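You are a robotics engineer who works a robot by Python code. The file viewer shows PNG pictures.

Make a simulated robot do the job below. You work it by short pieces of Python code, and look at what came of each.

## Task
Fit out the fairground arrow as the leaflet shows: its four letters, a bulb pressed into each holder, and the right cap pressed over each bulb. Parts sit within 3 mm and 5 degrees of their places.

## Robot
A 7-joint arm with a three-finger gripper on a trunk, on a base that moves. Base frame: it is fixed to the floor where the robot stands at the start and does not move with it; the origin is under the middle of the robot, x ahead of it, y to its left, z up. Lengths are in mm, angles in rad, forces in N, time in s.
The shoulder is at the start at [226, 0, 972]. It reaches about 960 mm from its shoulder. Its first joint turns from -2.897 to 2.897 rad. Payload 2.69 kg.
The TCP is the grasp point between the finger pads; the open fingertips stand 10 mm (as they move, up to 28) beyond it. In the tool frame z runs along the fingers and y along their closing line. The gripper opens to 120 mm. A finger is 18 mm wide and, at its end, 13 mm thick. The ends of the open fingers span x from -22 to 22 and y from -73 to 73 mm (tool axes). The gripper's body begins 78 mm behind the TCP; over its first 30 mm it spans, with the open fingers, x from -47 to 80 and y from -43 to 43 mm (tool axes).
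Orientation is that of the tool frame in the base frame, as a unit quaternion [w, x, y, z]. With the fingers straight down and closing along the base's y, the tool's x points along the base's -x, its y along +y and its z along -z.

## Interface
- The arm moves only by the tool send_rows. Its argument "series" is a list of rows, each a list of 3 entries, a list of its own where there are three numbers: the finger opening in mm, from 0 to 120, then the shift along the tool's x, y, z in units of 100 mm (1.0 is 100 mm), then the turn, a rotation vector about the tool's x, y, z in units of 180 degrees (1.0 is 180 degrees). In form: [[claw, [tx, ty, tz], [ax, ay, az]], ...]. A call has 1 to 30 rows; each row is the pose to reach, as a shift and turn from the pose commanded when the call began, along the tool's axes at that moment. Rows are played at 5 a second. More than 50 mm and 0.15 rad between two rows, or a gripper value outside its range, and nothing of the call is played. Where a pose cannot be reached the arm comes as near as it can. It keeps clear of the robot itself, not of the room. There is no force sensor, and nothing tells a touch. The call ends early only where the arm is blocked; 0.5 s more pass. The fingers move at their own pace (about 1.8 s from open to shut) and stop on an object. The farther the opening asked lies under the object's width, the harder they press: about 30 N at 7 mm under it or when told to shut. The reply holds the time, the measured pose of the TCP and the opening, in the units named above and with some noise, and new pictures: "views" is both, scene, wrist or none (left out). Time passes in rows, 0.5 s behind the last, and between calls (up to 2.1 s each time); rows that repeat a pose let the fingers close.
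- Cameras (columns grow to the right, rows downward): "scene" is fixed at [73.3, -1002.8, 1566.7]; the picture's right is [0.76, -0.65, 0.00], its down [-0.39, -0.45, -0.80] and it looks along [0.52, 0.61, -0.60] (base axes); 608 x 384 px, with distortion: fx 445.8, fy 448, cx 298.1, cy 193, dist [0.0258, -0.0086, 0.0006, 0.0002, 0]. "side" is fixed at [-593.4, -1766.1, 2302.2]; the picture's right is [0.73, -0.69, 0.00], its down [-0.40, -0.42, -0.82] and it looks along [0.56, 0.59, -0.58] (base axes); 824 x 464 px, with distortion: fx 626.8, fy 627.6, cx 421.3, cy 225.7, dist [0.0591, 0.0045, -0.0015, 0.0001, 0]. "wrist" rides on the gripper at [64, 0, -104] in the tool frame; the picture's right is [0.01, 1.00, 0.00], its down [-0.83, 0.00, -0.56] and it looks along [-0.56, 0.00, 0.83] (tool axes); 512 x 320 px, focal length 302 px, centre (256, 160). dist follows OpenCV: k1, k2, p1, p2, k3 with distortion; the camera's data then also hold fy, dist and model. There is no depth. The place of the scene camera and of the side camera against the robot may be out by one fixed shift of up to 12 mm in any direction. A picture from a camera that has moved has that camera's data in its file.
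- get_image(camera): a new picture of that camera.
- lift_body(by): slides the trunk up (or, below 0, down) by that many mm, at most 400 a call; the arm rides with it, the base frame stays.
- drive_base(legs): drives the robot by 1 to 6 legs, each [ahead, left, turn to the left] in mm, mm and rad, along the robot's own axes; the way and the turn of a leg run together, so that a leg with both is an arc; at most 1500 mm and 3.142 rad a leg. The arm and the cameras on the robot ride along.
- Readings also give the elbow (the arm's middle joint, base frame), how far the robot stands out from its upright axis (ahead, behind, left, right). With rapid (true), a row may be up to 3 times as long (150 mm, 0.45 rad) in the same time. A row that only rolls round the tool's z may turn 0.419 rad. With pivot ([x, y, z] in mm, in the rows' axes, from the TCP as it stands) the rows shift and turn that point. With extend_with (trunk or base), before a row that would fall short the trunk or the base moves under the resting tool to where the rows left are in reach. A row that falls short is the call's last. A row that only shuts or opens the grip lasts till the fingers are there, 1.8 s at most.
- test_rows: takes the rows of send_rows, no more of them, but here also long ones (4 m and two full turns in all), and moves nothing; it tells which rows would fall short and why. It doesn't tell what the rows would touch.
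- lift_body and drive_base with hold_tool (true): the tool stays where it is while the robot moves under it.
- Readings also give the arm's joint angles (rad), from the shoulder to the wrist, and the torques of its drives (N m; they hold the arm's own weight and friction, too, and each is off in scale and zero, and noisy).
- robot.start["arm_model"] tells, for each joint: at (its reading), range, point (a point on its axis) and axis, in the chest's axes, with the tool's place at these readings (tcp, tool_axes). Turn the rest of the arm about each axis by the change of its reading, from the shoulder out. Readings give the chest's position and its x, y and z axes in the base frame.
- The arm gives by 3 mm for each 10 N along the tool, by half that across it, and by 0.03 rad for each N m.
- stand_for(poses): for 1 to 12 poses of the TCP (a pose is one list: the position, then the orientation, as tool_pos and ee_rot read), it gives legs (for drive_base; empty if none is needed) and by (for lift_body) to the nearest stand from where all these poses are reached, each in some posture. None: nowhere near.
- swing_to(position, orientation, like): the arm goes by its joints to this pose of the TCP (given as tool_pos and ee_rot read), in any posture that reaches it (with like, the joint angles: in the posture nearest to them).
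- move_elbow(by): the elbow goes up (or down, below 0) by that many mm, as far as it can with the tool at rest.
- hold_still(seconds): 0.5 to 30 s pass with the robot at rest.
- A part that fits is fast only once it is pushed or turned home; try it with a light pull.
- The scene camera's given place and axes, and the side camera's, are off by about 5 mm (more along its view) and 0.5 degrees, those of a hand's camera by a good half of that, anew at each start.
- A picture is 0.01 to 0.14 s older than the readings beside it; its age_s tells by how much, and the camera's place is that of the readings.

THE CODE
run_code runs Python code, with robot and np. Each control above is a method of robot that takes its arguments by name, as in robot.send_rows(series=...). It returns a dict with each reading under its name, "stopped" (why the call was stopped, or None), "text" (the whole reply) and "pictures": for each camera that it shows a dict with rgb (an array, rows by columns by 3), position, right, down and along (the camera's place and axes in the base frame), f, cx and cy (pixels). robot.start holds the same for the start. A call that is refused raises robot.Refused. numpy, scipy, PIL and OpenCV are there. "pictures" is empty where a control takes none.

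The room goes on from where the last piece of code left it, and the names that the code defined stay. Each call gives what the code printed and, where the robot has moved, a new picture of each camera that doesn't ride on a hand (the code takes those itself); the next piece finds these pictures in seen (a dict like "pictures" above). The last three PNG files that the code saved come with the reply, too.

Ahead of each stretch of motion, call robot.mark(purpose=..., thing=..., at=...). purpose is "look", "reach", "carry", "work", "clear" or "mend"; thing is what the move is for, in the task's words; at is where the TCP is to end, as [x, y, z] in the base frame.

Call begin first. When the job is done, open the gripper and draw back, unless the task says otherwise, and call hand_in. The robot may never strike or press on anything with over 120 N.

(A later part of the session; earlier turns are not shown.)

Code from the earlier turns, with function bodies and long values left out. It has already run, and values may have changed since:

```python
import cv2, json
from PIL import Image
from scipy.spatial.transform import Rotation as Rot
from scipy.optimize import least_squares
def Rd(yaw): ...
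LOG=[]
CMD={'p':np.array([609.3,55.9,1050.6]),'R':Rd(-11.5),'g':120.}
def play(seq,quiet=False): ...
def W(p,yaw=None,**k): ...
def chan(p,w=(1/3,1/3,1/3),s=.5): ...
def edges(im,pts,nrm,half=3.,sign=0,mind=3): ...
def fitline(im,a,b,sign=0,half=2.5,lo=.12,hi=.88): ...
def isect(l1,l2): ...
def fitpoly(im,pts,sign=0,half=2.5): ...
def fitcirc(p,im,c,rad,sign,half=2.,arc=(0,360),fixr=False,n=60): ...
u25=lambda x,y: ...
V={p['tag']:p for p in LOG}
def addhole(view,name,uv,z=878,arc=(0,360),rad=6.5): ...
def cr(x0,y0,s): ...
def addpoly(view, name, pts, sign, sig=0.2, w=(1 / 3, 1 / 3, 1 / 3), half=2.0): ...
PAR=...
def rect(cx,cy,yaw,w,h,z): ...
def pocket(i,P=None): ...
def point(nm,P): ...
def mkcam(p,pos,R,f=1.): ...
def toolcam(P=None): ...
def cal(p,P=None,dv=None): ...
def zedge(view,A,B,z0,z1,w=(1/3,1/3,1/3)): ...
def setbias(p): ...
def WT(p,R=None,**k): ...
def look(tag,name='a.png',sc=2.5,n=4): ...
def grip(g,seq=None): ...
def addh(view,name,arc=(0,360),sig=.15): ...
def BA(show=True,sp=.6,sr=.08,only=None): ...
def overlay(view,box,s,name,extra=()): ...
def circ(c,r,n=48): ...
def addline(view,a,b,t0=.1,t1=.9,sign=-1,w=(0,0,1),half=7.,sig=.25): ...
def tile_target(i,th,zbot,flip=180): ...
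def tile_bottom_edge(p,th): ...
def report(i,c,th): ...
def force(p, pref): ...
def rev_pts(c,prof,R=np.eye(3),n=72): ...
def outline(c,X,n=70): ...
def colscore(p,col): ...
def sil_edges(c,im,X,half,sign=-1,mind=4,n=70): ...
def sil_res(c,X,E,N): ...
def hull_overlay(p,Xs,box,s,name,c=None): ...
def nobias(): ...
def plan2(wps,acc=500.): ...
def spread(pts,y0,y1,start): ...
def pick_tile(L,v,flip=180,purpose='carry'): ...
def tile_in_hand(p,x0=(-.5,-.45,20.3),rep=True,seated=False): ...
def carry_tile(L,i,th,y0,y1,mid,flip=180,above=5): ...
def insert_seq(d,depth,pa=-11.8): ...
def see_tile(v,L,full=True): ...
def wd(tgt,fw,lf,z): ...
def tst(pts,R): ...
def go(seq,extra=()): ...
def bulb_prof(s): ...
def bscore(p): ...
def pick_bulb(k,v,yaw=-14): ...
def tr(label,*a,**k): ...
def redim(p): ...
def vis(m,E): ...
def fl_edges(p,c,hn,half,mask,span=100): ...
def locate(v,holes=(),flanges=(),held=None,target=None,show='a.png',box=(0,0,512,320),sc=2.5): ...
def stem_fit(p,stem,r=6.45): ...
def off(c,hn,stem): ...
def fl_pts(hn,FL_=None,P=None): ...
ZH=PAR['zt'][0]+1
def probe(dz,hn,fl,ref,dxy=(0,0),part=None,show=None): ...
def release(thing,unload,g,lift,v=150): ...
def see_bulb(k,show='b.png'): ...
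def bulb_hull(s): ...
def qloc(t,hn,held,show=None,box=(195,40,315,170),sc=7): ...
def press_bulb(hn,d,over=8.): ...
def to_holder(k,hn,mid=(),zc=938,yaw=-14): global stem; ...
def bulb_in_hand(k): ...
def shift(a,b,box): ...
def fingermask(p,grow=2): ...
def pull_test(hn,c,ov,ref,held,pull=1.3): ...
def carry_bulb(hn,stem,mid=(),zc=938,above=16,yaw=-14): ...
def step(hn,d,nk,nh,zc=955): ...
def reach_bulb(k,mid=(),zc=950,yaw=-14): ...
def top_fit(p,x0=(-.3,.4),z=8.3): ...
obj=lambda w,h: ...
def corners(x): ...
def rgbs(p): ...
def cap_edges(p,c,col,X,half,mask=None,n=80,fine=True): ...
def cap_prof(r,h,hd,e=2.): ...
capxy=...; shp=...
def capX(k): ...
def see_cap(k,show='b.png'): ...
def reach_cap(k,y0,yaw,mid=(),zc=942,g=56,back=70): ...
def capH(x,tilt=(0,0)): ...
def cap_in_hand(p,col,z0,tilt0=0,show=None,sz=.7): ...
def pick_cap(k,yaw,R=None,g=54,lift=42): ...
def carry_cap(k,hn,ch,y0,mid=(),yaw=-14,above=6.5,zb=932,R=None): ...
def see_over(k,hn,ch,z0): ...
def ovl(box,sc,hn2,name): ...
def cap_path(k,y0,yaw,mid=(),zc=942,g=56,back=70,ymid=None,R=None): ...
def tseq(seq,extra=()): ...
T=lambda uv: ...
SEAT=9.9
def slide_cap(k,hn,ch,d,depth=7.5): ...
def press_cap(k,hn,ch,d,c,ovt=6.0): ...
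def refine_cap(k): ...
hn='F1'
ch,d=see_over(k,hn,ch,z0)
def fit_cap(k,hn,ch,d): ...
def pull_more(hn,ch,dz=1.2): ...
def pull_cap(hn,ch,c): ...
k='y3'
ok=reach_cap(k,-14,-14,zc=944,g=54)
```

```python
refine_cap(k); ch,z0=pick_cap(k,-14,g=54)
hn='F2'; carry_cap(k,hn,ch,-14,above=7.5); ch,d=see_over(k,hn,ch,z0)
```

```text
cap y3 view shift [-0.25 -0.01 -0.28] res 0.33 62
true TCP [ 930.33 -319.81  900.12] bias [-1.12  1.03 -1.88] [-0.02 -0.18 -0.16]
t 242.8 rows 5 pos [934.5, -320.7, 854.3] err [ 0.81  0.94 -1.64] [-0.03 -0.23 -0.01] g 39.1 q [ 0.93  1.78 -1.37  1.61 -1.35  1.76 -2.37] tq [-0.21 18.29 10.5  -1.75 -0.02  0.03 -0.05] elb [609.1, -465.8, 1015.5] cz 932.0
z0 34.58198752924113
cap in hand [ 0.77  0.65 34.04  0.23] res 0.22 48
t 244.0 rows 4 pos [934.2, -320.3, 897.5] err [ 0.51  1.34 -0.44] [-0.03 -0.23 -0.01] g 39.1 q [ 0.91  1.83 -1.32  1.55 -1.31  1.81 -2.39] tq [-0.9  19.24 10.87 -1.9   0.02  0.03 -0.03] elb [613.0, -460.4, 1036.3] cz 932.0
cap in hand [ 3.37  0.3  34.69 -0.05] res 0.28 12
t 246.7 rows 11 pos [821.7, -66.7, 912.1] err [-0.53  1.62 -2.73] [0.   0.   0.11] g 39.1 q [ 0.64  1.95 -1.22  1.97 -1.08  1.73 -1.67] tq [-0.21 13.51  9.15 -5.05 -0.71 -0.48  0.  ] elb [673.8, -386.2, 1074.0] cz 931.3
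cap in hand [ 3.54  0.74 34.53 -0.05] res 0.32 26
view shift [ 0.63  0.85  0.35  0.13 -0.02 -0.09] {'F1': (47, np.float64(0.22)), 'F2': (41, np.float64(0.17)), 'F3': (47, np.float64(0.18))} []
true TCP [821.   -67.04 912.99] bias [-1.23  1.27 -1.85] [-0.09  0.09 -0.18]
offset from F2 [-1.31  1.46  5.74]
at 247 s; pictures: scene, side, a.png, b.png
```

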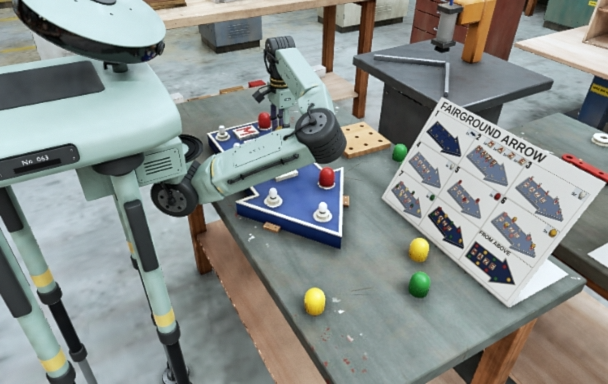

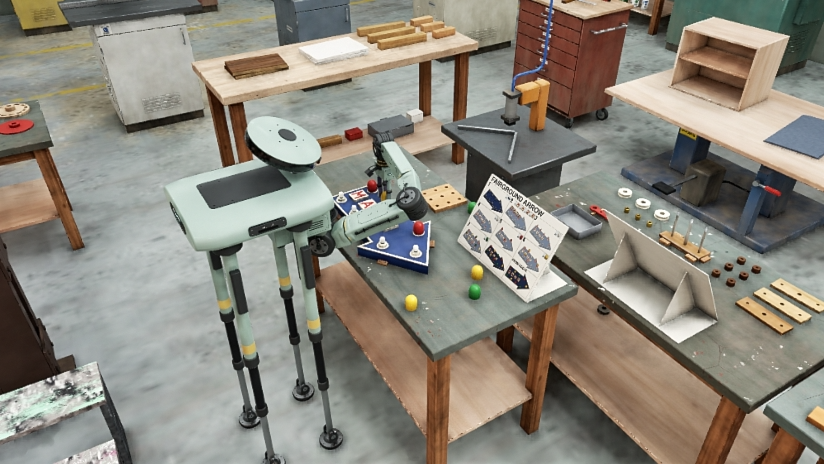

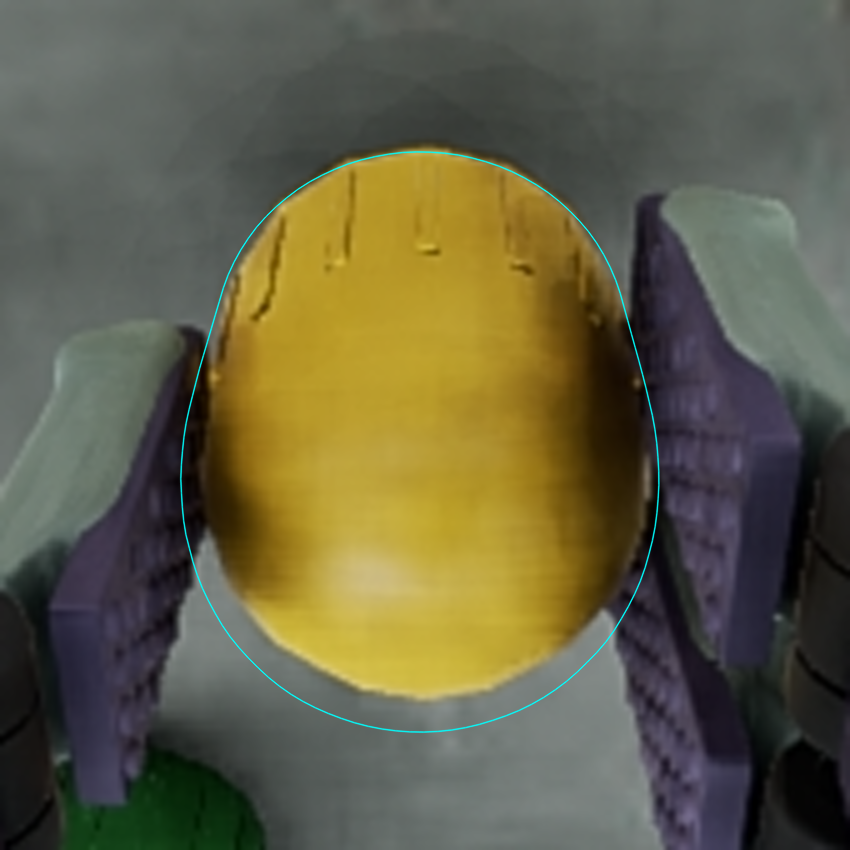

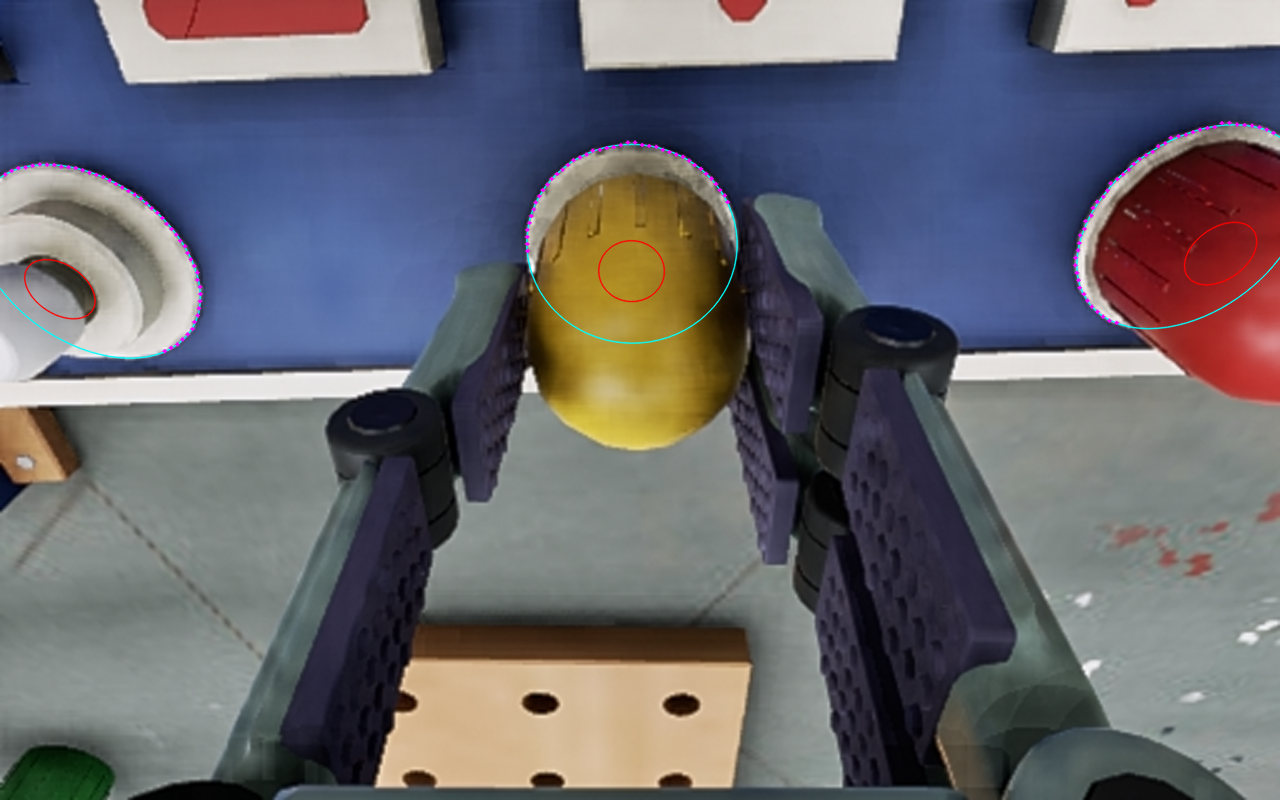

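```python
def cap_free(p,col,x0,show=None,st=1.5,sz=6):
    tc=toolcam(); x=np.array(list(x0)+[0]*(5-len(x0)),float); pri=x.copy()
    for half in (10,5,2.5,2):
        E,N=cap_edges(p,tc,col,capH(x,(x[4],x[3])),half,None,n=160)
        f=least_squares(lambda x:np.r_[sil_res(tc,capH(x,(x[4],x[3])),E,N)/2,(x[2]-pri[2])/sz*.5,(x[3]-pri[3])/st*.5,x[4]/st*.5],x,loss='soft_l1',f_scale=.5); x=f.x
    print('cap free',x,'res',np.median(abs(f.fun[:-3])*2).round(2),len(E))
    if show: hull_overlay(p,[capH(x,(x[4],x[3]))],(170,40,340,210),5,show,c=tc)
    return x
x1=cap_free(V['gripy3'],'y',[.7,.6,34.2,0])
x2=cap_free(V['lifty3'],'y',[.7,.6,42,0],'a.png')
x3=cap_free(V['capF2'],'y',[.7,.6,42,0],'b.png')
for t,col in (('liftr3','r'),('capF1','r'),('liftr2','r'),('capF4','r')): cap_free(V[t],col,[.7,.6,34.2,0])
ims=[cv2.resize(V[t]['rgb'][50:210,195:315],None,fx=4,fy=4,interpolation=cv2.INTER_CUBIC) for t in ('gripy3','lifty3','capF2')]
Image.fromarray(np.hstack(ims)).save('c.png')
```

```text
cap free [ 0.99  0.57 33.01 -1.02  0.3 ] res 0.29 117
cap free [ 1.11  0.54 42.51  0.07  0.36] res 0.28 118
cap free [ 1.24  0.57 42.61  0.85  0.41] res 0.33 136
cap free [ 0.72  0.76 32.94 -1.7  -0.49] res 0.3 125
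cap free [ 0.76  0.74 33.2  -1.89 -0.26] res 0.45 133
cap free [ 0.52  0.51 33.44 -1.84  0.26] res 0.32 127
cap free [ 0.31  0.48 34.44 -0.9   0.13] res 0.29 139
at 247 s; pictures: a.png, b.png, c.png
```

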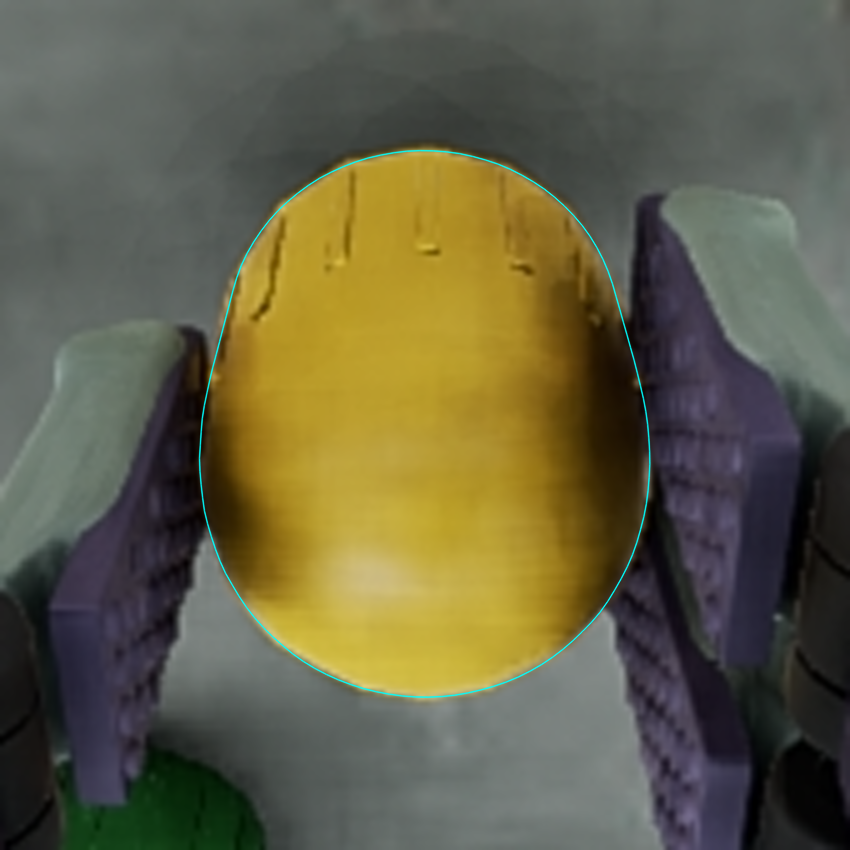

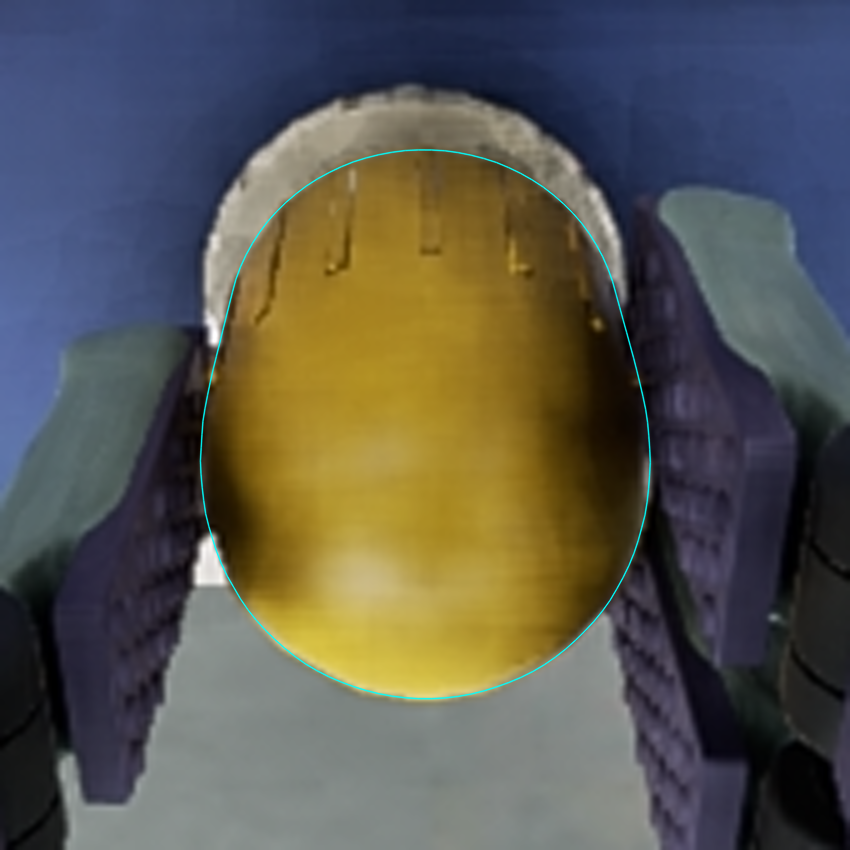

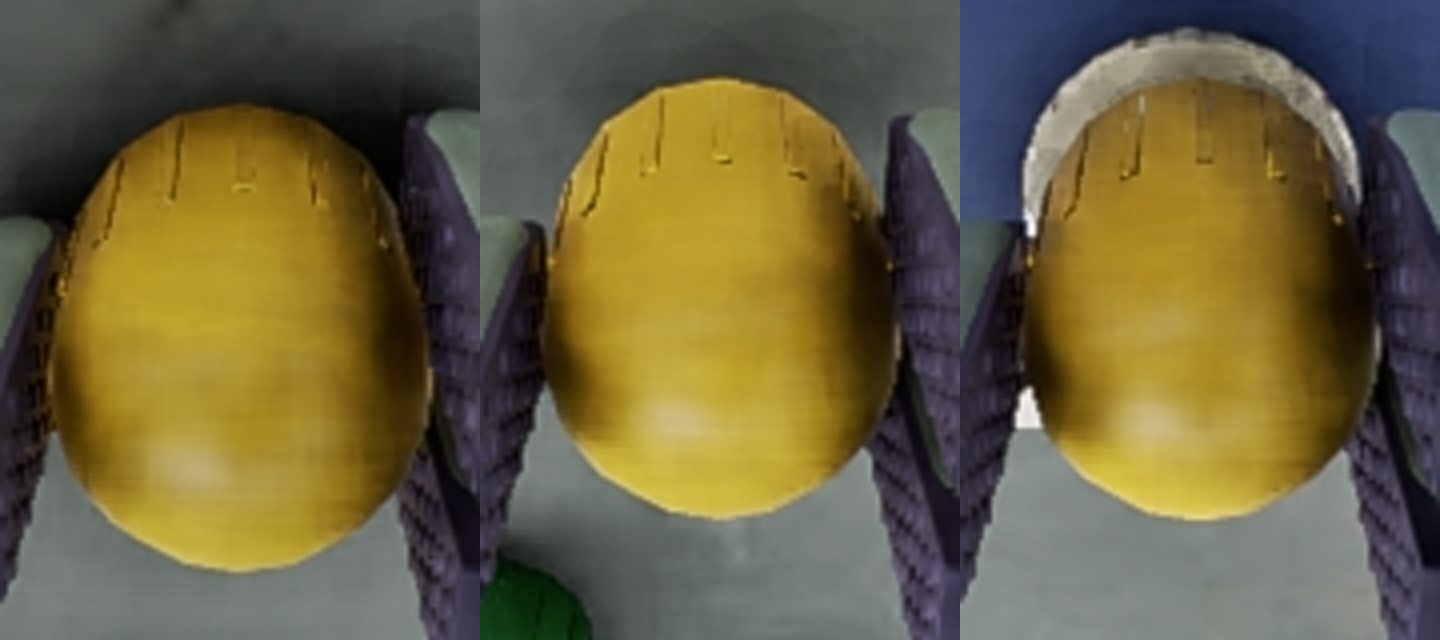

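```python
ch=np.array([.9,.6,43.3,0.]); z0=43.3; held=capH(ch,(0,0))
c=qloc('capF2',hn,held); d=off(c,hn,ch[:3]); R=CMD['R']
P=CMD['p']+[-2.0,-.6,0]
robot.mark(purpose='work',thing='yellow cap',at=(P-[0,0,d[2]+SEAT]).round(1).tolist())
r=play([(P-[0,0,1],R,0),(P-[0,0,d[2]+7.2],R,0)]); p=look('cm'+hn,None); c=qloc('cm'+hn,hn,held,show='a.png'); d=off(c,hn,ch[:3]); print(force(p,V['cap'+hn])); cap_free(p,'y',ch)
```

```text
offset from F2 [ 1.17  0.9  -2.96]
t 247.4 rows 2 pos [819.3, -67.8, 910.1] err [-0.93  1.12 -0.49] [-0.03 -0.23 -0.01] g 39.1 q [ 0.65  1.94 -1.22  1.98 -1.09  1.72 -1.67] tq [-0.37 13.8   9.29 -3.94 -0.07 -0.07  0.04] elb [676.6, -392.3, 1076.7] cz 931.3
offset from F2 [ 0.75  0.35 -6.13]
[ 3.86  0.63 -0.66]
cap free [ 8.32 -0.03 41.81 16.34  1.42] res 0.27 127
at 247 s; pictures: scene, side, a.png
```

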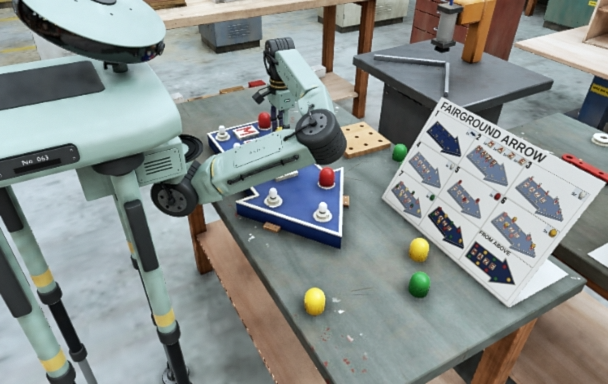

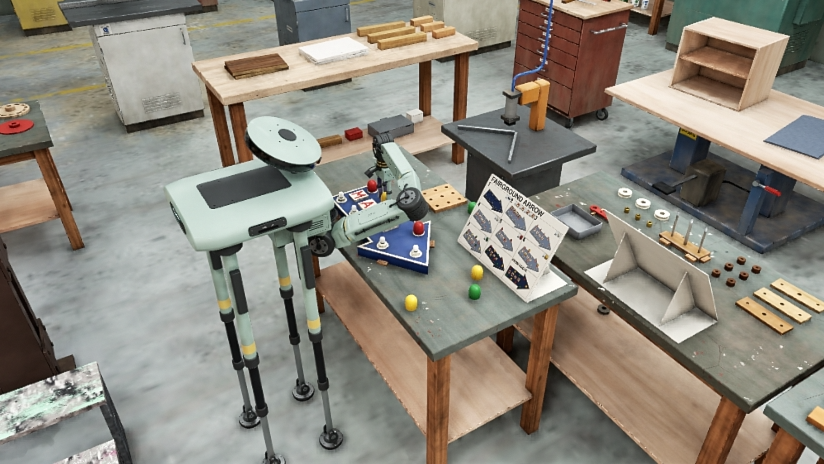

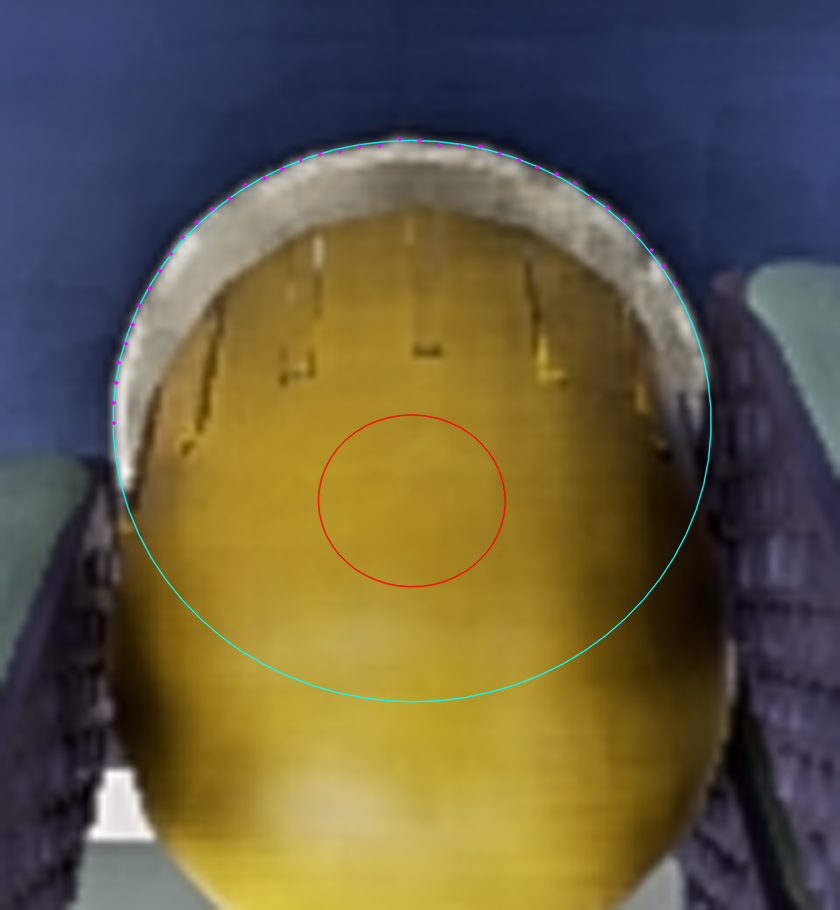

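```python
V['capF2_0']=V['capF2']; V['capF2']=V['cmF2']
d,c,ov=press_cap(k,hn,ch,d,c)
if d[2]<-8.5: mv,F=pull_cap(hn,ch,c)
ims=[cv2.resize(V[t+hn]['rgb'][50:200,195:315],None,fx=4,fy=4,interpolation=cv2.INTER_CUBIC) for t in ('cm','pr','pull') if t+hn in V]
Image.fromarray(np.hstack(ims)).save('b.png')
```

```text
t 248.2 rows 3 pos [819.1, -67.9, 907.8] err [-0.61  1.26  7.75] [ 0.17 -0.48  0.11] g 39.1 q [ 0.65  1.94 -1.22  1.99 -1.1   1.71 -1.66] tq [ 1.19  9.72  1.12 -1.85 -1.08  0.24 -0.06] elb [673.1, -393.4, 1075.0] cz 932.6
offset from F2 [-0.6   0.22 -8.39]
over 7.509152993820521 7.752614879781277 F [-4.48  2.84 22.81]
cap in hand [ 5.65  0.62 37.62  1.13] res 0.3 57
at 248 s; pictures: scene, side, a.png, b.png
```

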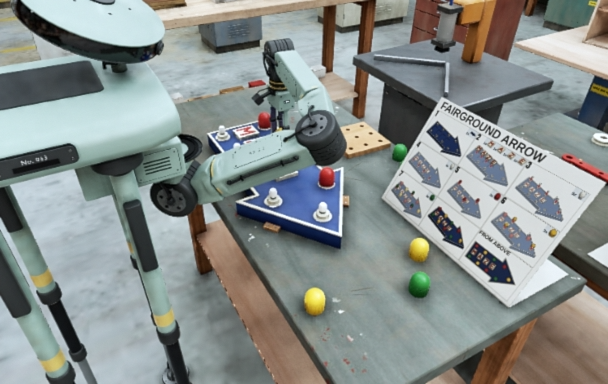

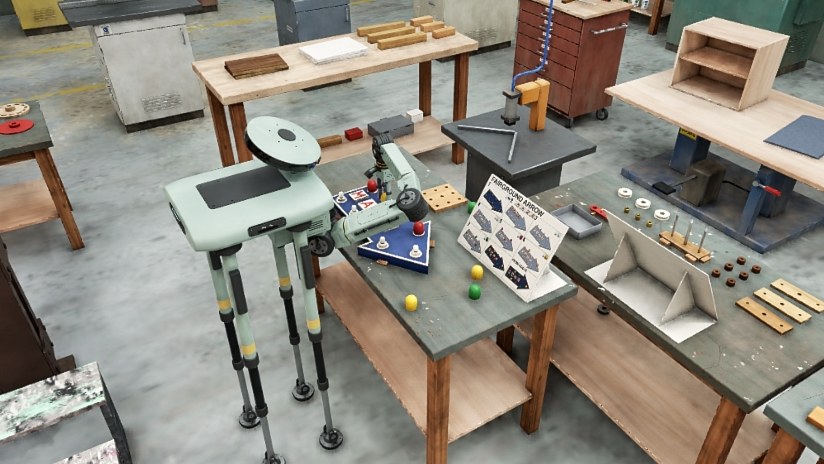

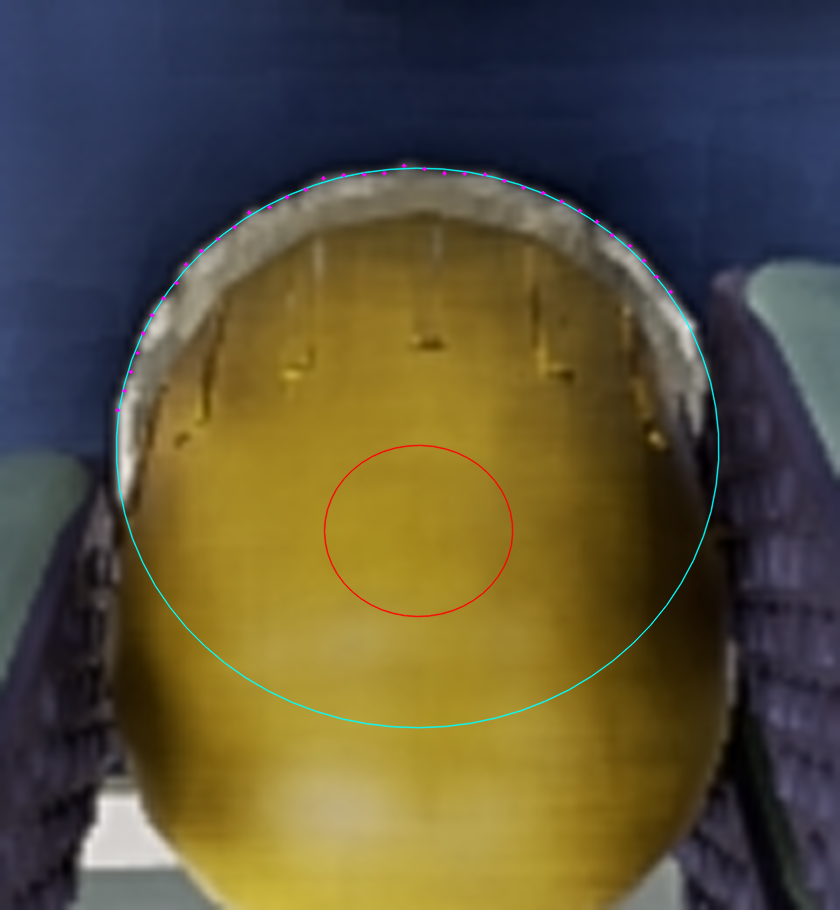

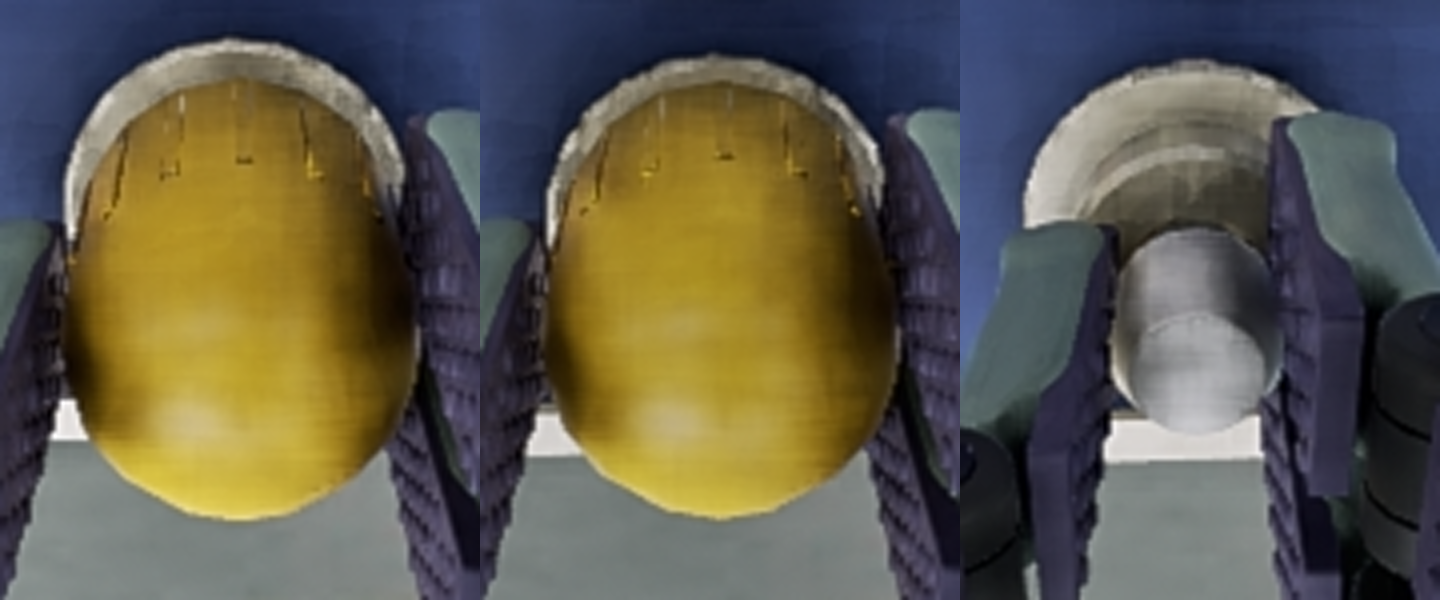

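```python
mv,F=pull_cap(hn,ch,c)
```

```text
pull: read moved [0.2 0.  0. ] seen [ 0.25 -0.1  -0.02] over -2.8 F [-2.03  3.1  -3.65] g 39.1
offset from F2 [-0.7   0.17 -8.41]
at 249 s; pictures: scene, side, a.png
```

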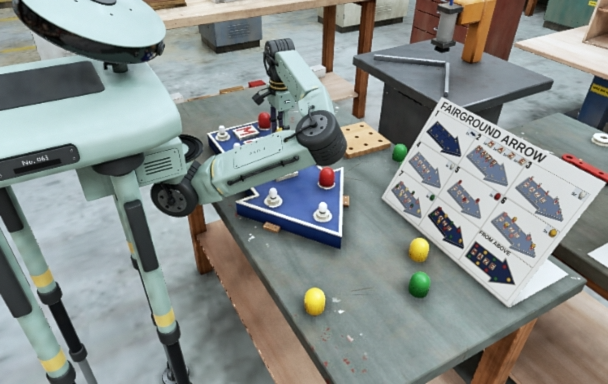

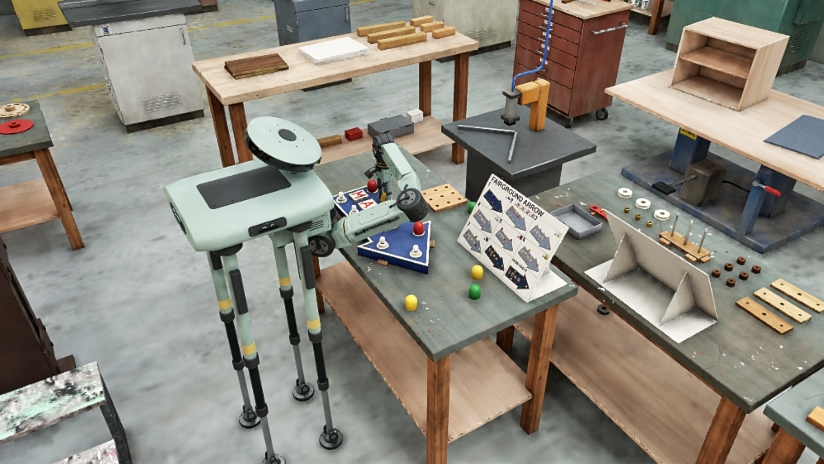

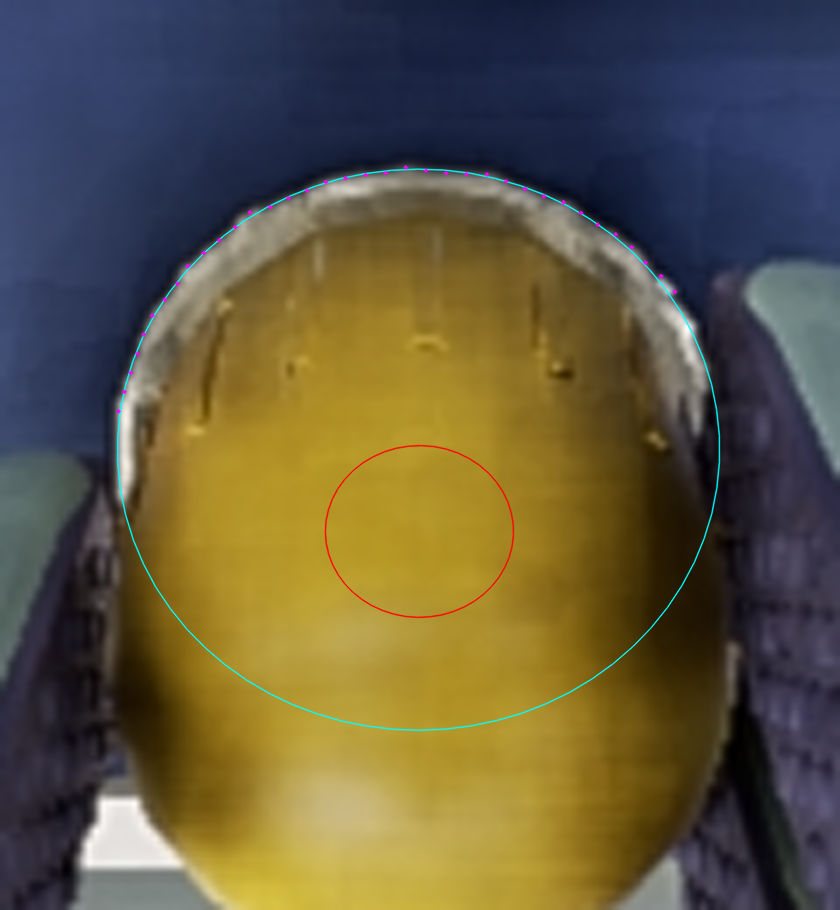

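```python
release('yellow cap',-1.8,54,40); p=look('relF2','a.png')
def seat_check(t,hn,col,show='b.png'):
    p=V[t]; c=qloc(t,hn,None); m=fingermask(p); x=np.zeros(5)
    def X(x): return rev_pts(np.r_[PAR['h'+hn]+x[:2],ZH-SEAT+x[2]],cap_prof(*shp),Rot.from_rotvec(np.radians([x[3],x[4],0])).as_matrix())
    for half in (4,2.5):
        E,N=cap_edges(p,c,col,X(x),half,m,n=140)
        f=least_squares(lambda x:np.r_[sil_res(c,X(x),E,N)/2,x[:2]/1.*.5,x[2]/2*.5,x[3:]/1.5*.5],x,loss='soft_l1',f_scale=.5); x=f.x
    print('seat',hn,x,'res',np.median(abs(f.fun[:-5])*2).round(2),len(E))
    if show: hull_overlay(p,[X(np.zeros(5))],(180,20,330,160),6,show)
    return x
seat_check('relN3','N3','r',None); seat_check('relF4','F4','r',None); seat_check('relF1','F1','r',None); seat_check('relF2','F2','y')
```

```text
t 250.4 rows 5 pos [819.2, -68.4, 948.7] err [-0.51  0.76 -0.1 ] [ 0.2  -0.26  0.11] g 54.4 q [ 0.64  1.98 -1.16  1.91 -1.03  1.78 -1.68] tq [-0.42 14.02  9.03 -4.76  0.02  0.   -0.01] elb [668.9, -384.4, 1091.2] cz 932.2
seat N3 [ 0.1  -0.03 -0.01  0.58  1.26] res 0.43 132
seat F4 [ 0.25 -0.04 -0.43  0.33  0.17] res 0.3 132
seat F1 [-0.04 -0.05  0.86 -0.4  -0.33] res 0.34 136
seat F2 [-0.58  0.26  3.42 -0.15 -0.85] res 0.24 131
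at 250 s; pictures: scene, side, a.png, b.png
```

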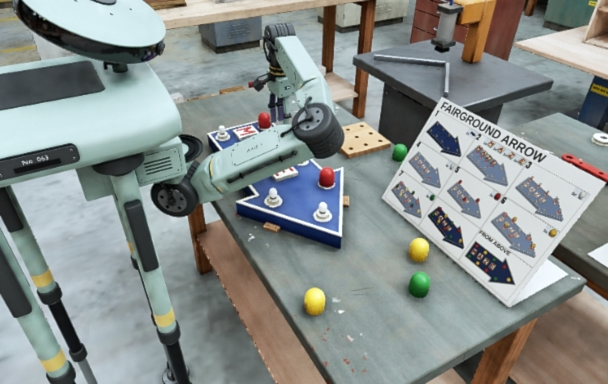

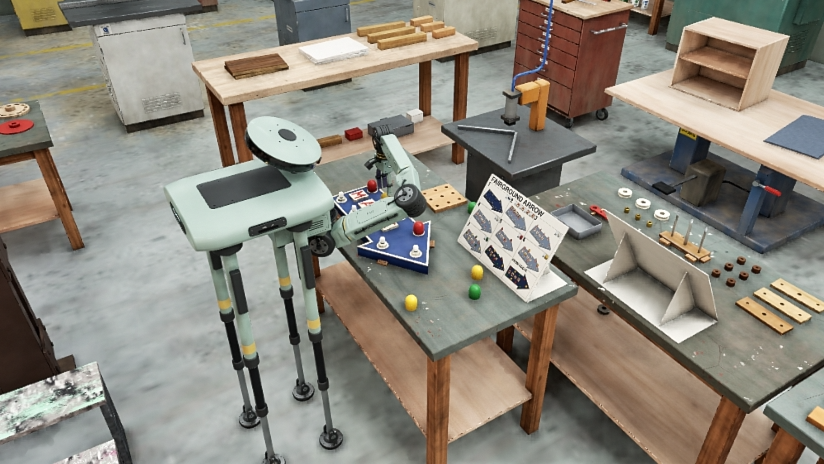

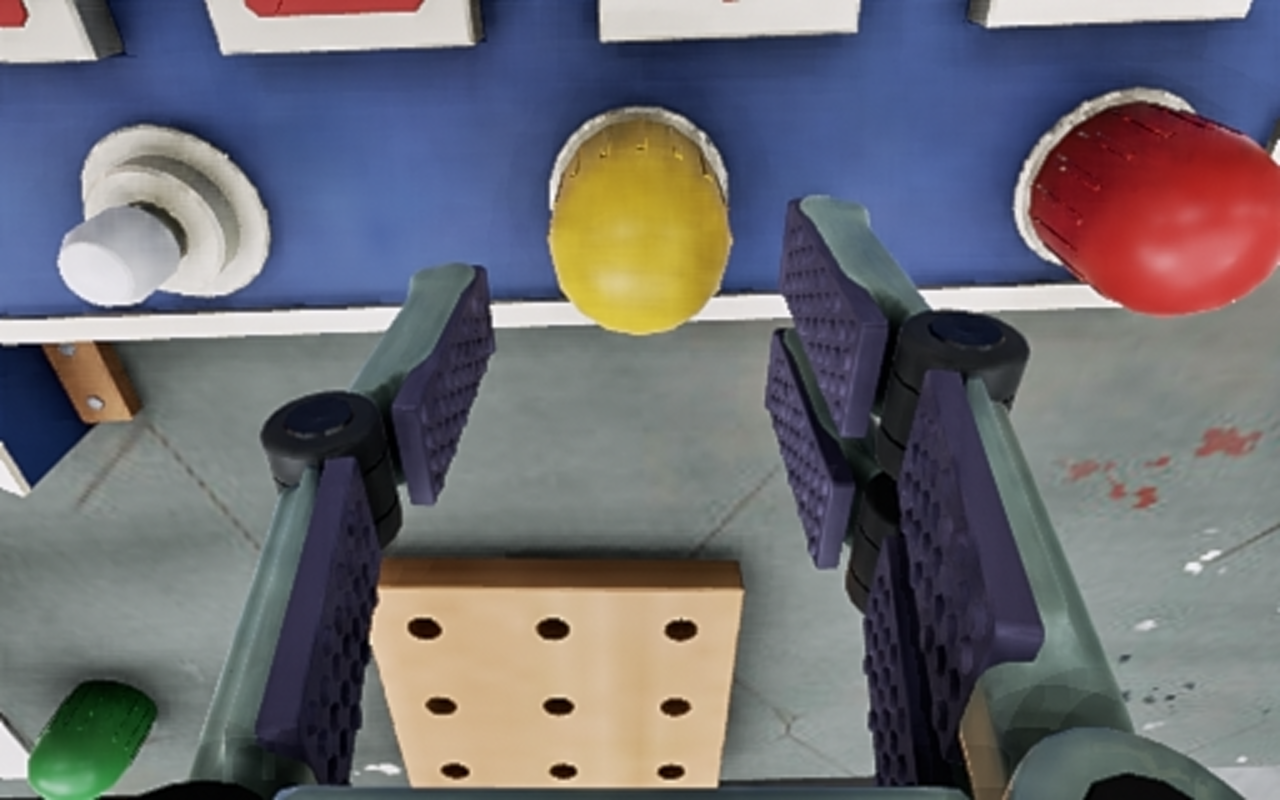

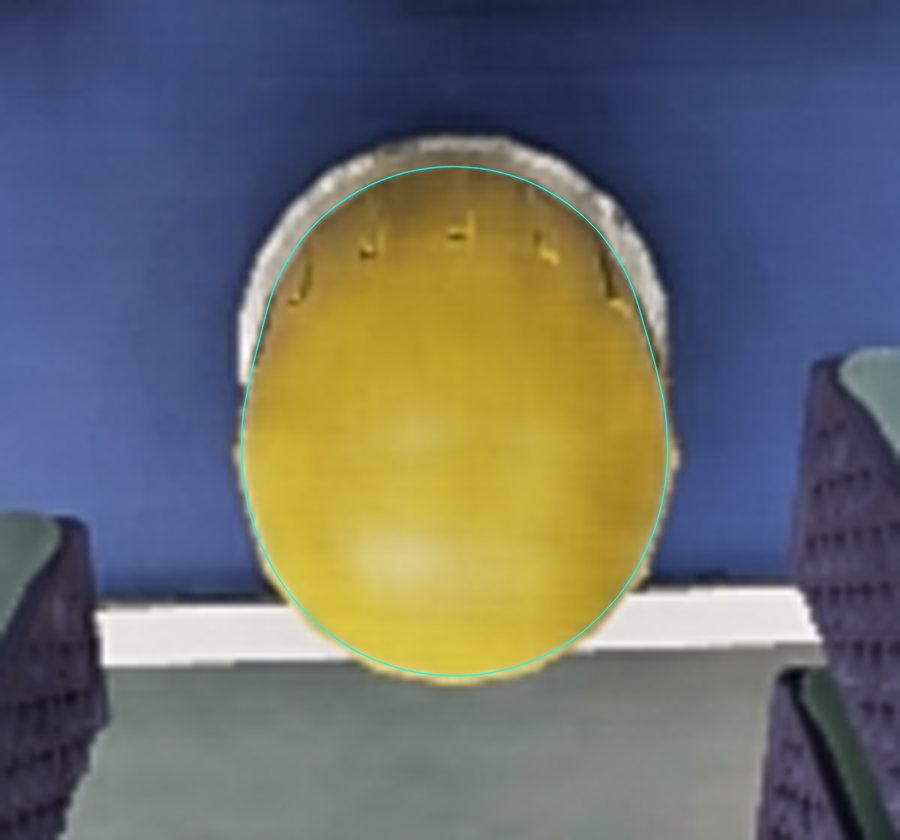

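```python
k='y2'; x,y=capxy[k]
for yaw in (-35,-40,-45):
    seq=cap_path(k,-14,yaw,[(790,-330,956)],940,54); print(yaw,tseq(seq,[(np.array([x,y,852.]),Rd(yaw),54)]))
ok=reach_cap(k,-14,-45,mid=[(790,-330,956)],zc=945,g=54); print(ok)
```

```text
-35 ('every row is in reach', 16)
-40 ('every row is in reach', 16)
-45 ('every row is in reach', 16)
t 253.8 rows 15 pos [781.2, -617.3, 901.3] err [ 2.69  0.81 -0.7 ] [ 0.11 -0.04  0.18] g 54.4 q [ 1.41  1.83 -1.35  1.34 -1.36  1.84 -2.57] tq [ 0.3  20.45  9.96 -1.43 -0.13 -0.1   0.01] elb [449.8, -512.8, 1035.0] cz 932.7
cap y2 view shift [-0.44  1.37 -0.62] res 0.29 66
True
at 254 s; pictures: scene, side, b.png
```

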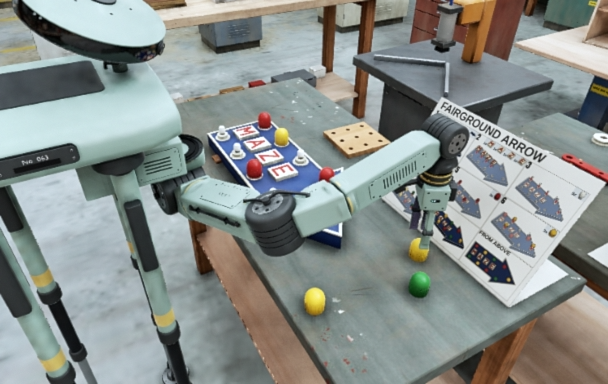

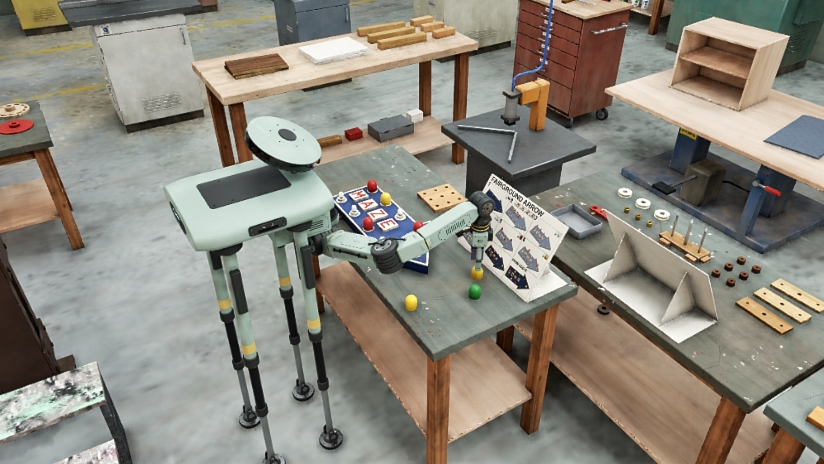

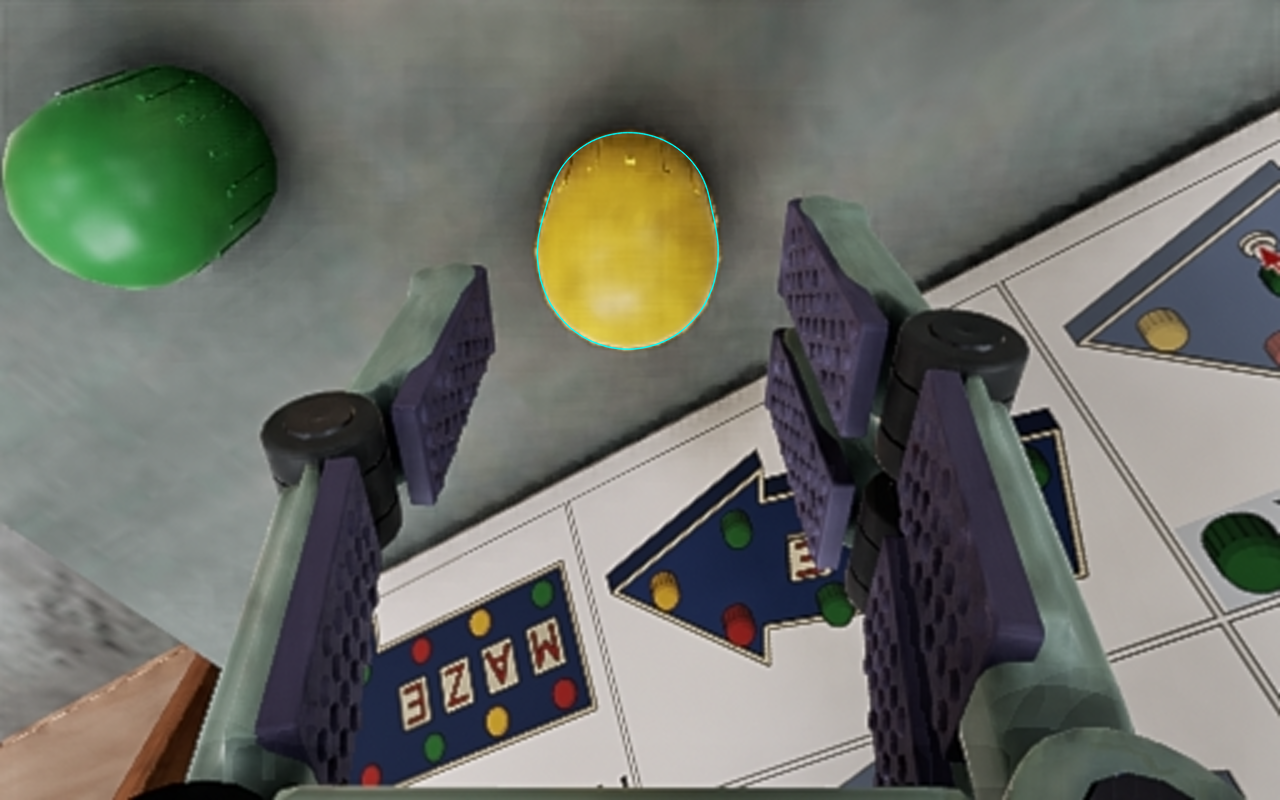

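```python
def slip_check(k):
    a=cap_free(V['grip'+k],k[0],[.7,.6,34.2,0]); b=cap_free(V['lift'+k],k[0],[.7,.6,35.5,0]); s=b[2]-a[2]; print('slip',round(s,2)); return abs(s)<1.6 and abs(b[0]-a[0])<1
refine_cap(k); ch,z0=pick_cap(k,-45,g=54)
if slip_check(k):
    hn='N2'; carry_cap(k,hn,ch,-45,above=7.5); ch,d=see_over(k,hn,ch,z0)
```

```text
cap y2 view shift [-0.07  0.23 -0.58] res 0.28 68
true TCP [ 779.61 -617.63  900.78] bias [ 1.1   0.48 -1.22] [-0.17  0.1  -0.  ]
t 255.9 rows 5 pos [780.1, -619.3, 854.9] err [ 2.05  0.34 -0.71] [-0.19 -0.17  0.23] g 39.2 q [ 1.43  1.77 -1.39  1.41 -1.41  1.78 -2.55] tq [-0.16 20.35 10.43 -1.13  0.01  0.01 -0.05] elb [442.8, -517.4, 1009.3] cz 932.7
z0 35.109397168409146
cap in hand [ 0.78  0.63 34.39  0.34] res 0.21 52
t 257.1 rows 4 pos [779.1, -618.7, 898.1] err [1.05 0.94 0.49] [-0.15 -0.06  0.23] g 39.2 q [ 1.41  1.82 -1.35  1.35 -1.37  1.84 -2.57] tq [-0.59 20.84 10.16 -1.43 -0.1   0.02  0.01] elb [450.2, -511.2, 1030.1] cz 932.7
cap in hand [ 0.7   0.61 34.52  0.18] res 0.38 53
cap free [ 1.05  0.6  33.1  -1.18  0.17] res 0.31 125
cap free [ 0.85  0.5  33.53 -1.15  0.23] res 0.46 130
slip 0.43
t 261.1 rows 18 pos [676.3, -39.0, 912.5] err [-0.23 -1.12 -2.17] [ 0.09 -0.24  0.11] g 39.2 q [ 0.65  1.94 -0.99  2.33 -0.91  1.7  -1.27] tq [ 0.18 10.66  7.54 -5.87 -0.03 -0.03 -0.05] elb [667.8, -395.3, 1082.5] cz 934.3
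cap in hand [ 0.5   0.65 34.65  0.38] res 0.3 56
view shift [ 1.37  2.05  0.96 -0.01 -0.01 -0.  ] {'N1': (46, np.float64(0.2)), 'N2': (36, np.float64(0.17)), 'N3': (47, np.float64(0.35)), 'F1': (8, np.float64(0.28)), 'F2': (49, np.float64(0.13)), 'F3': (15, np.float64(0.17))} []
true TCP [676.51 -38.13 913.21] bias [-0.02 -0.25 -1.46] [-0.09 -0.21 -0.13]
offset from N2 [ 0.21 -0.31  5.98]
at 261 s; pictures: scene, side, a.png, b.png
```

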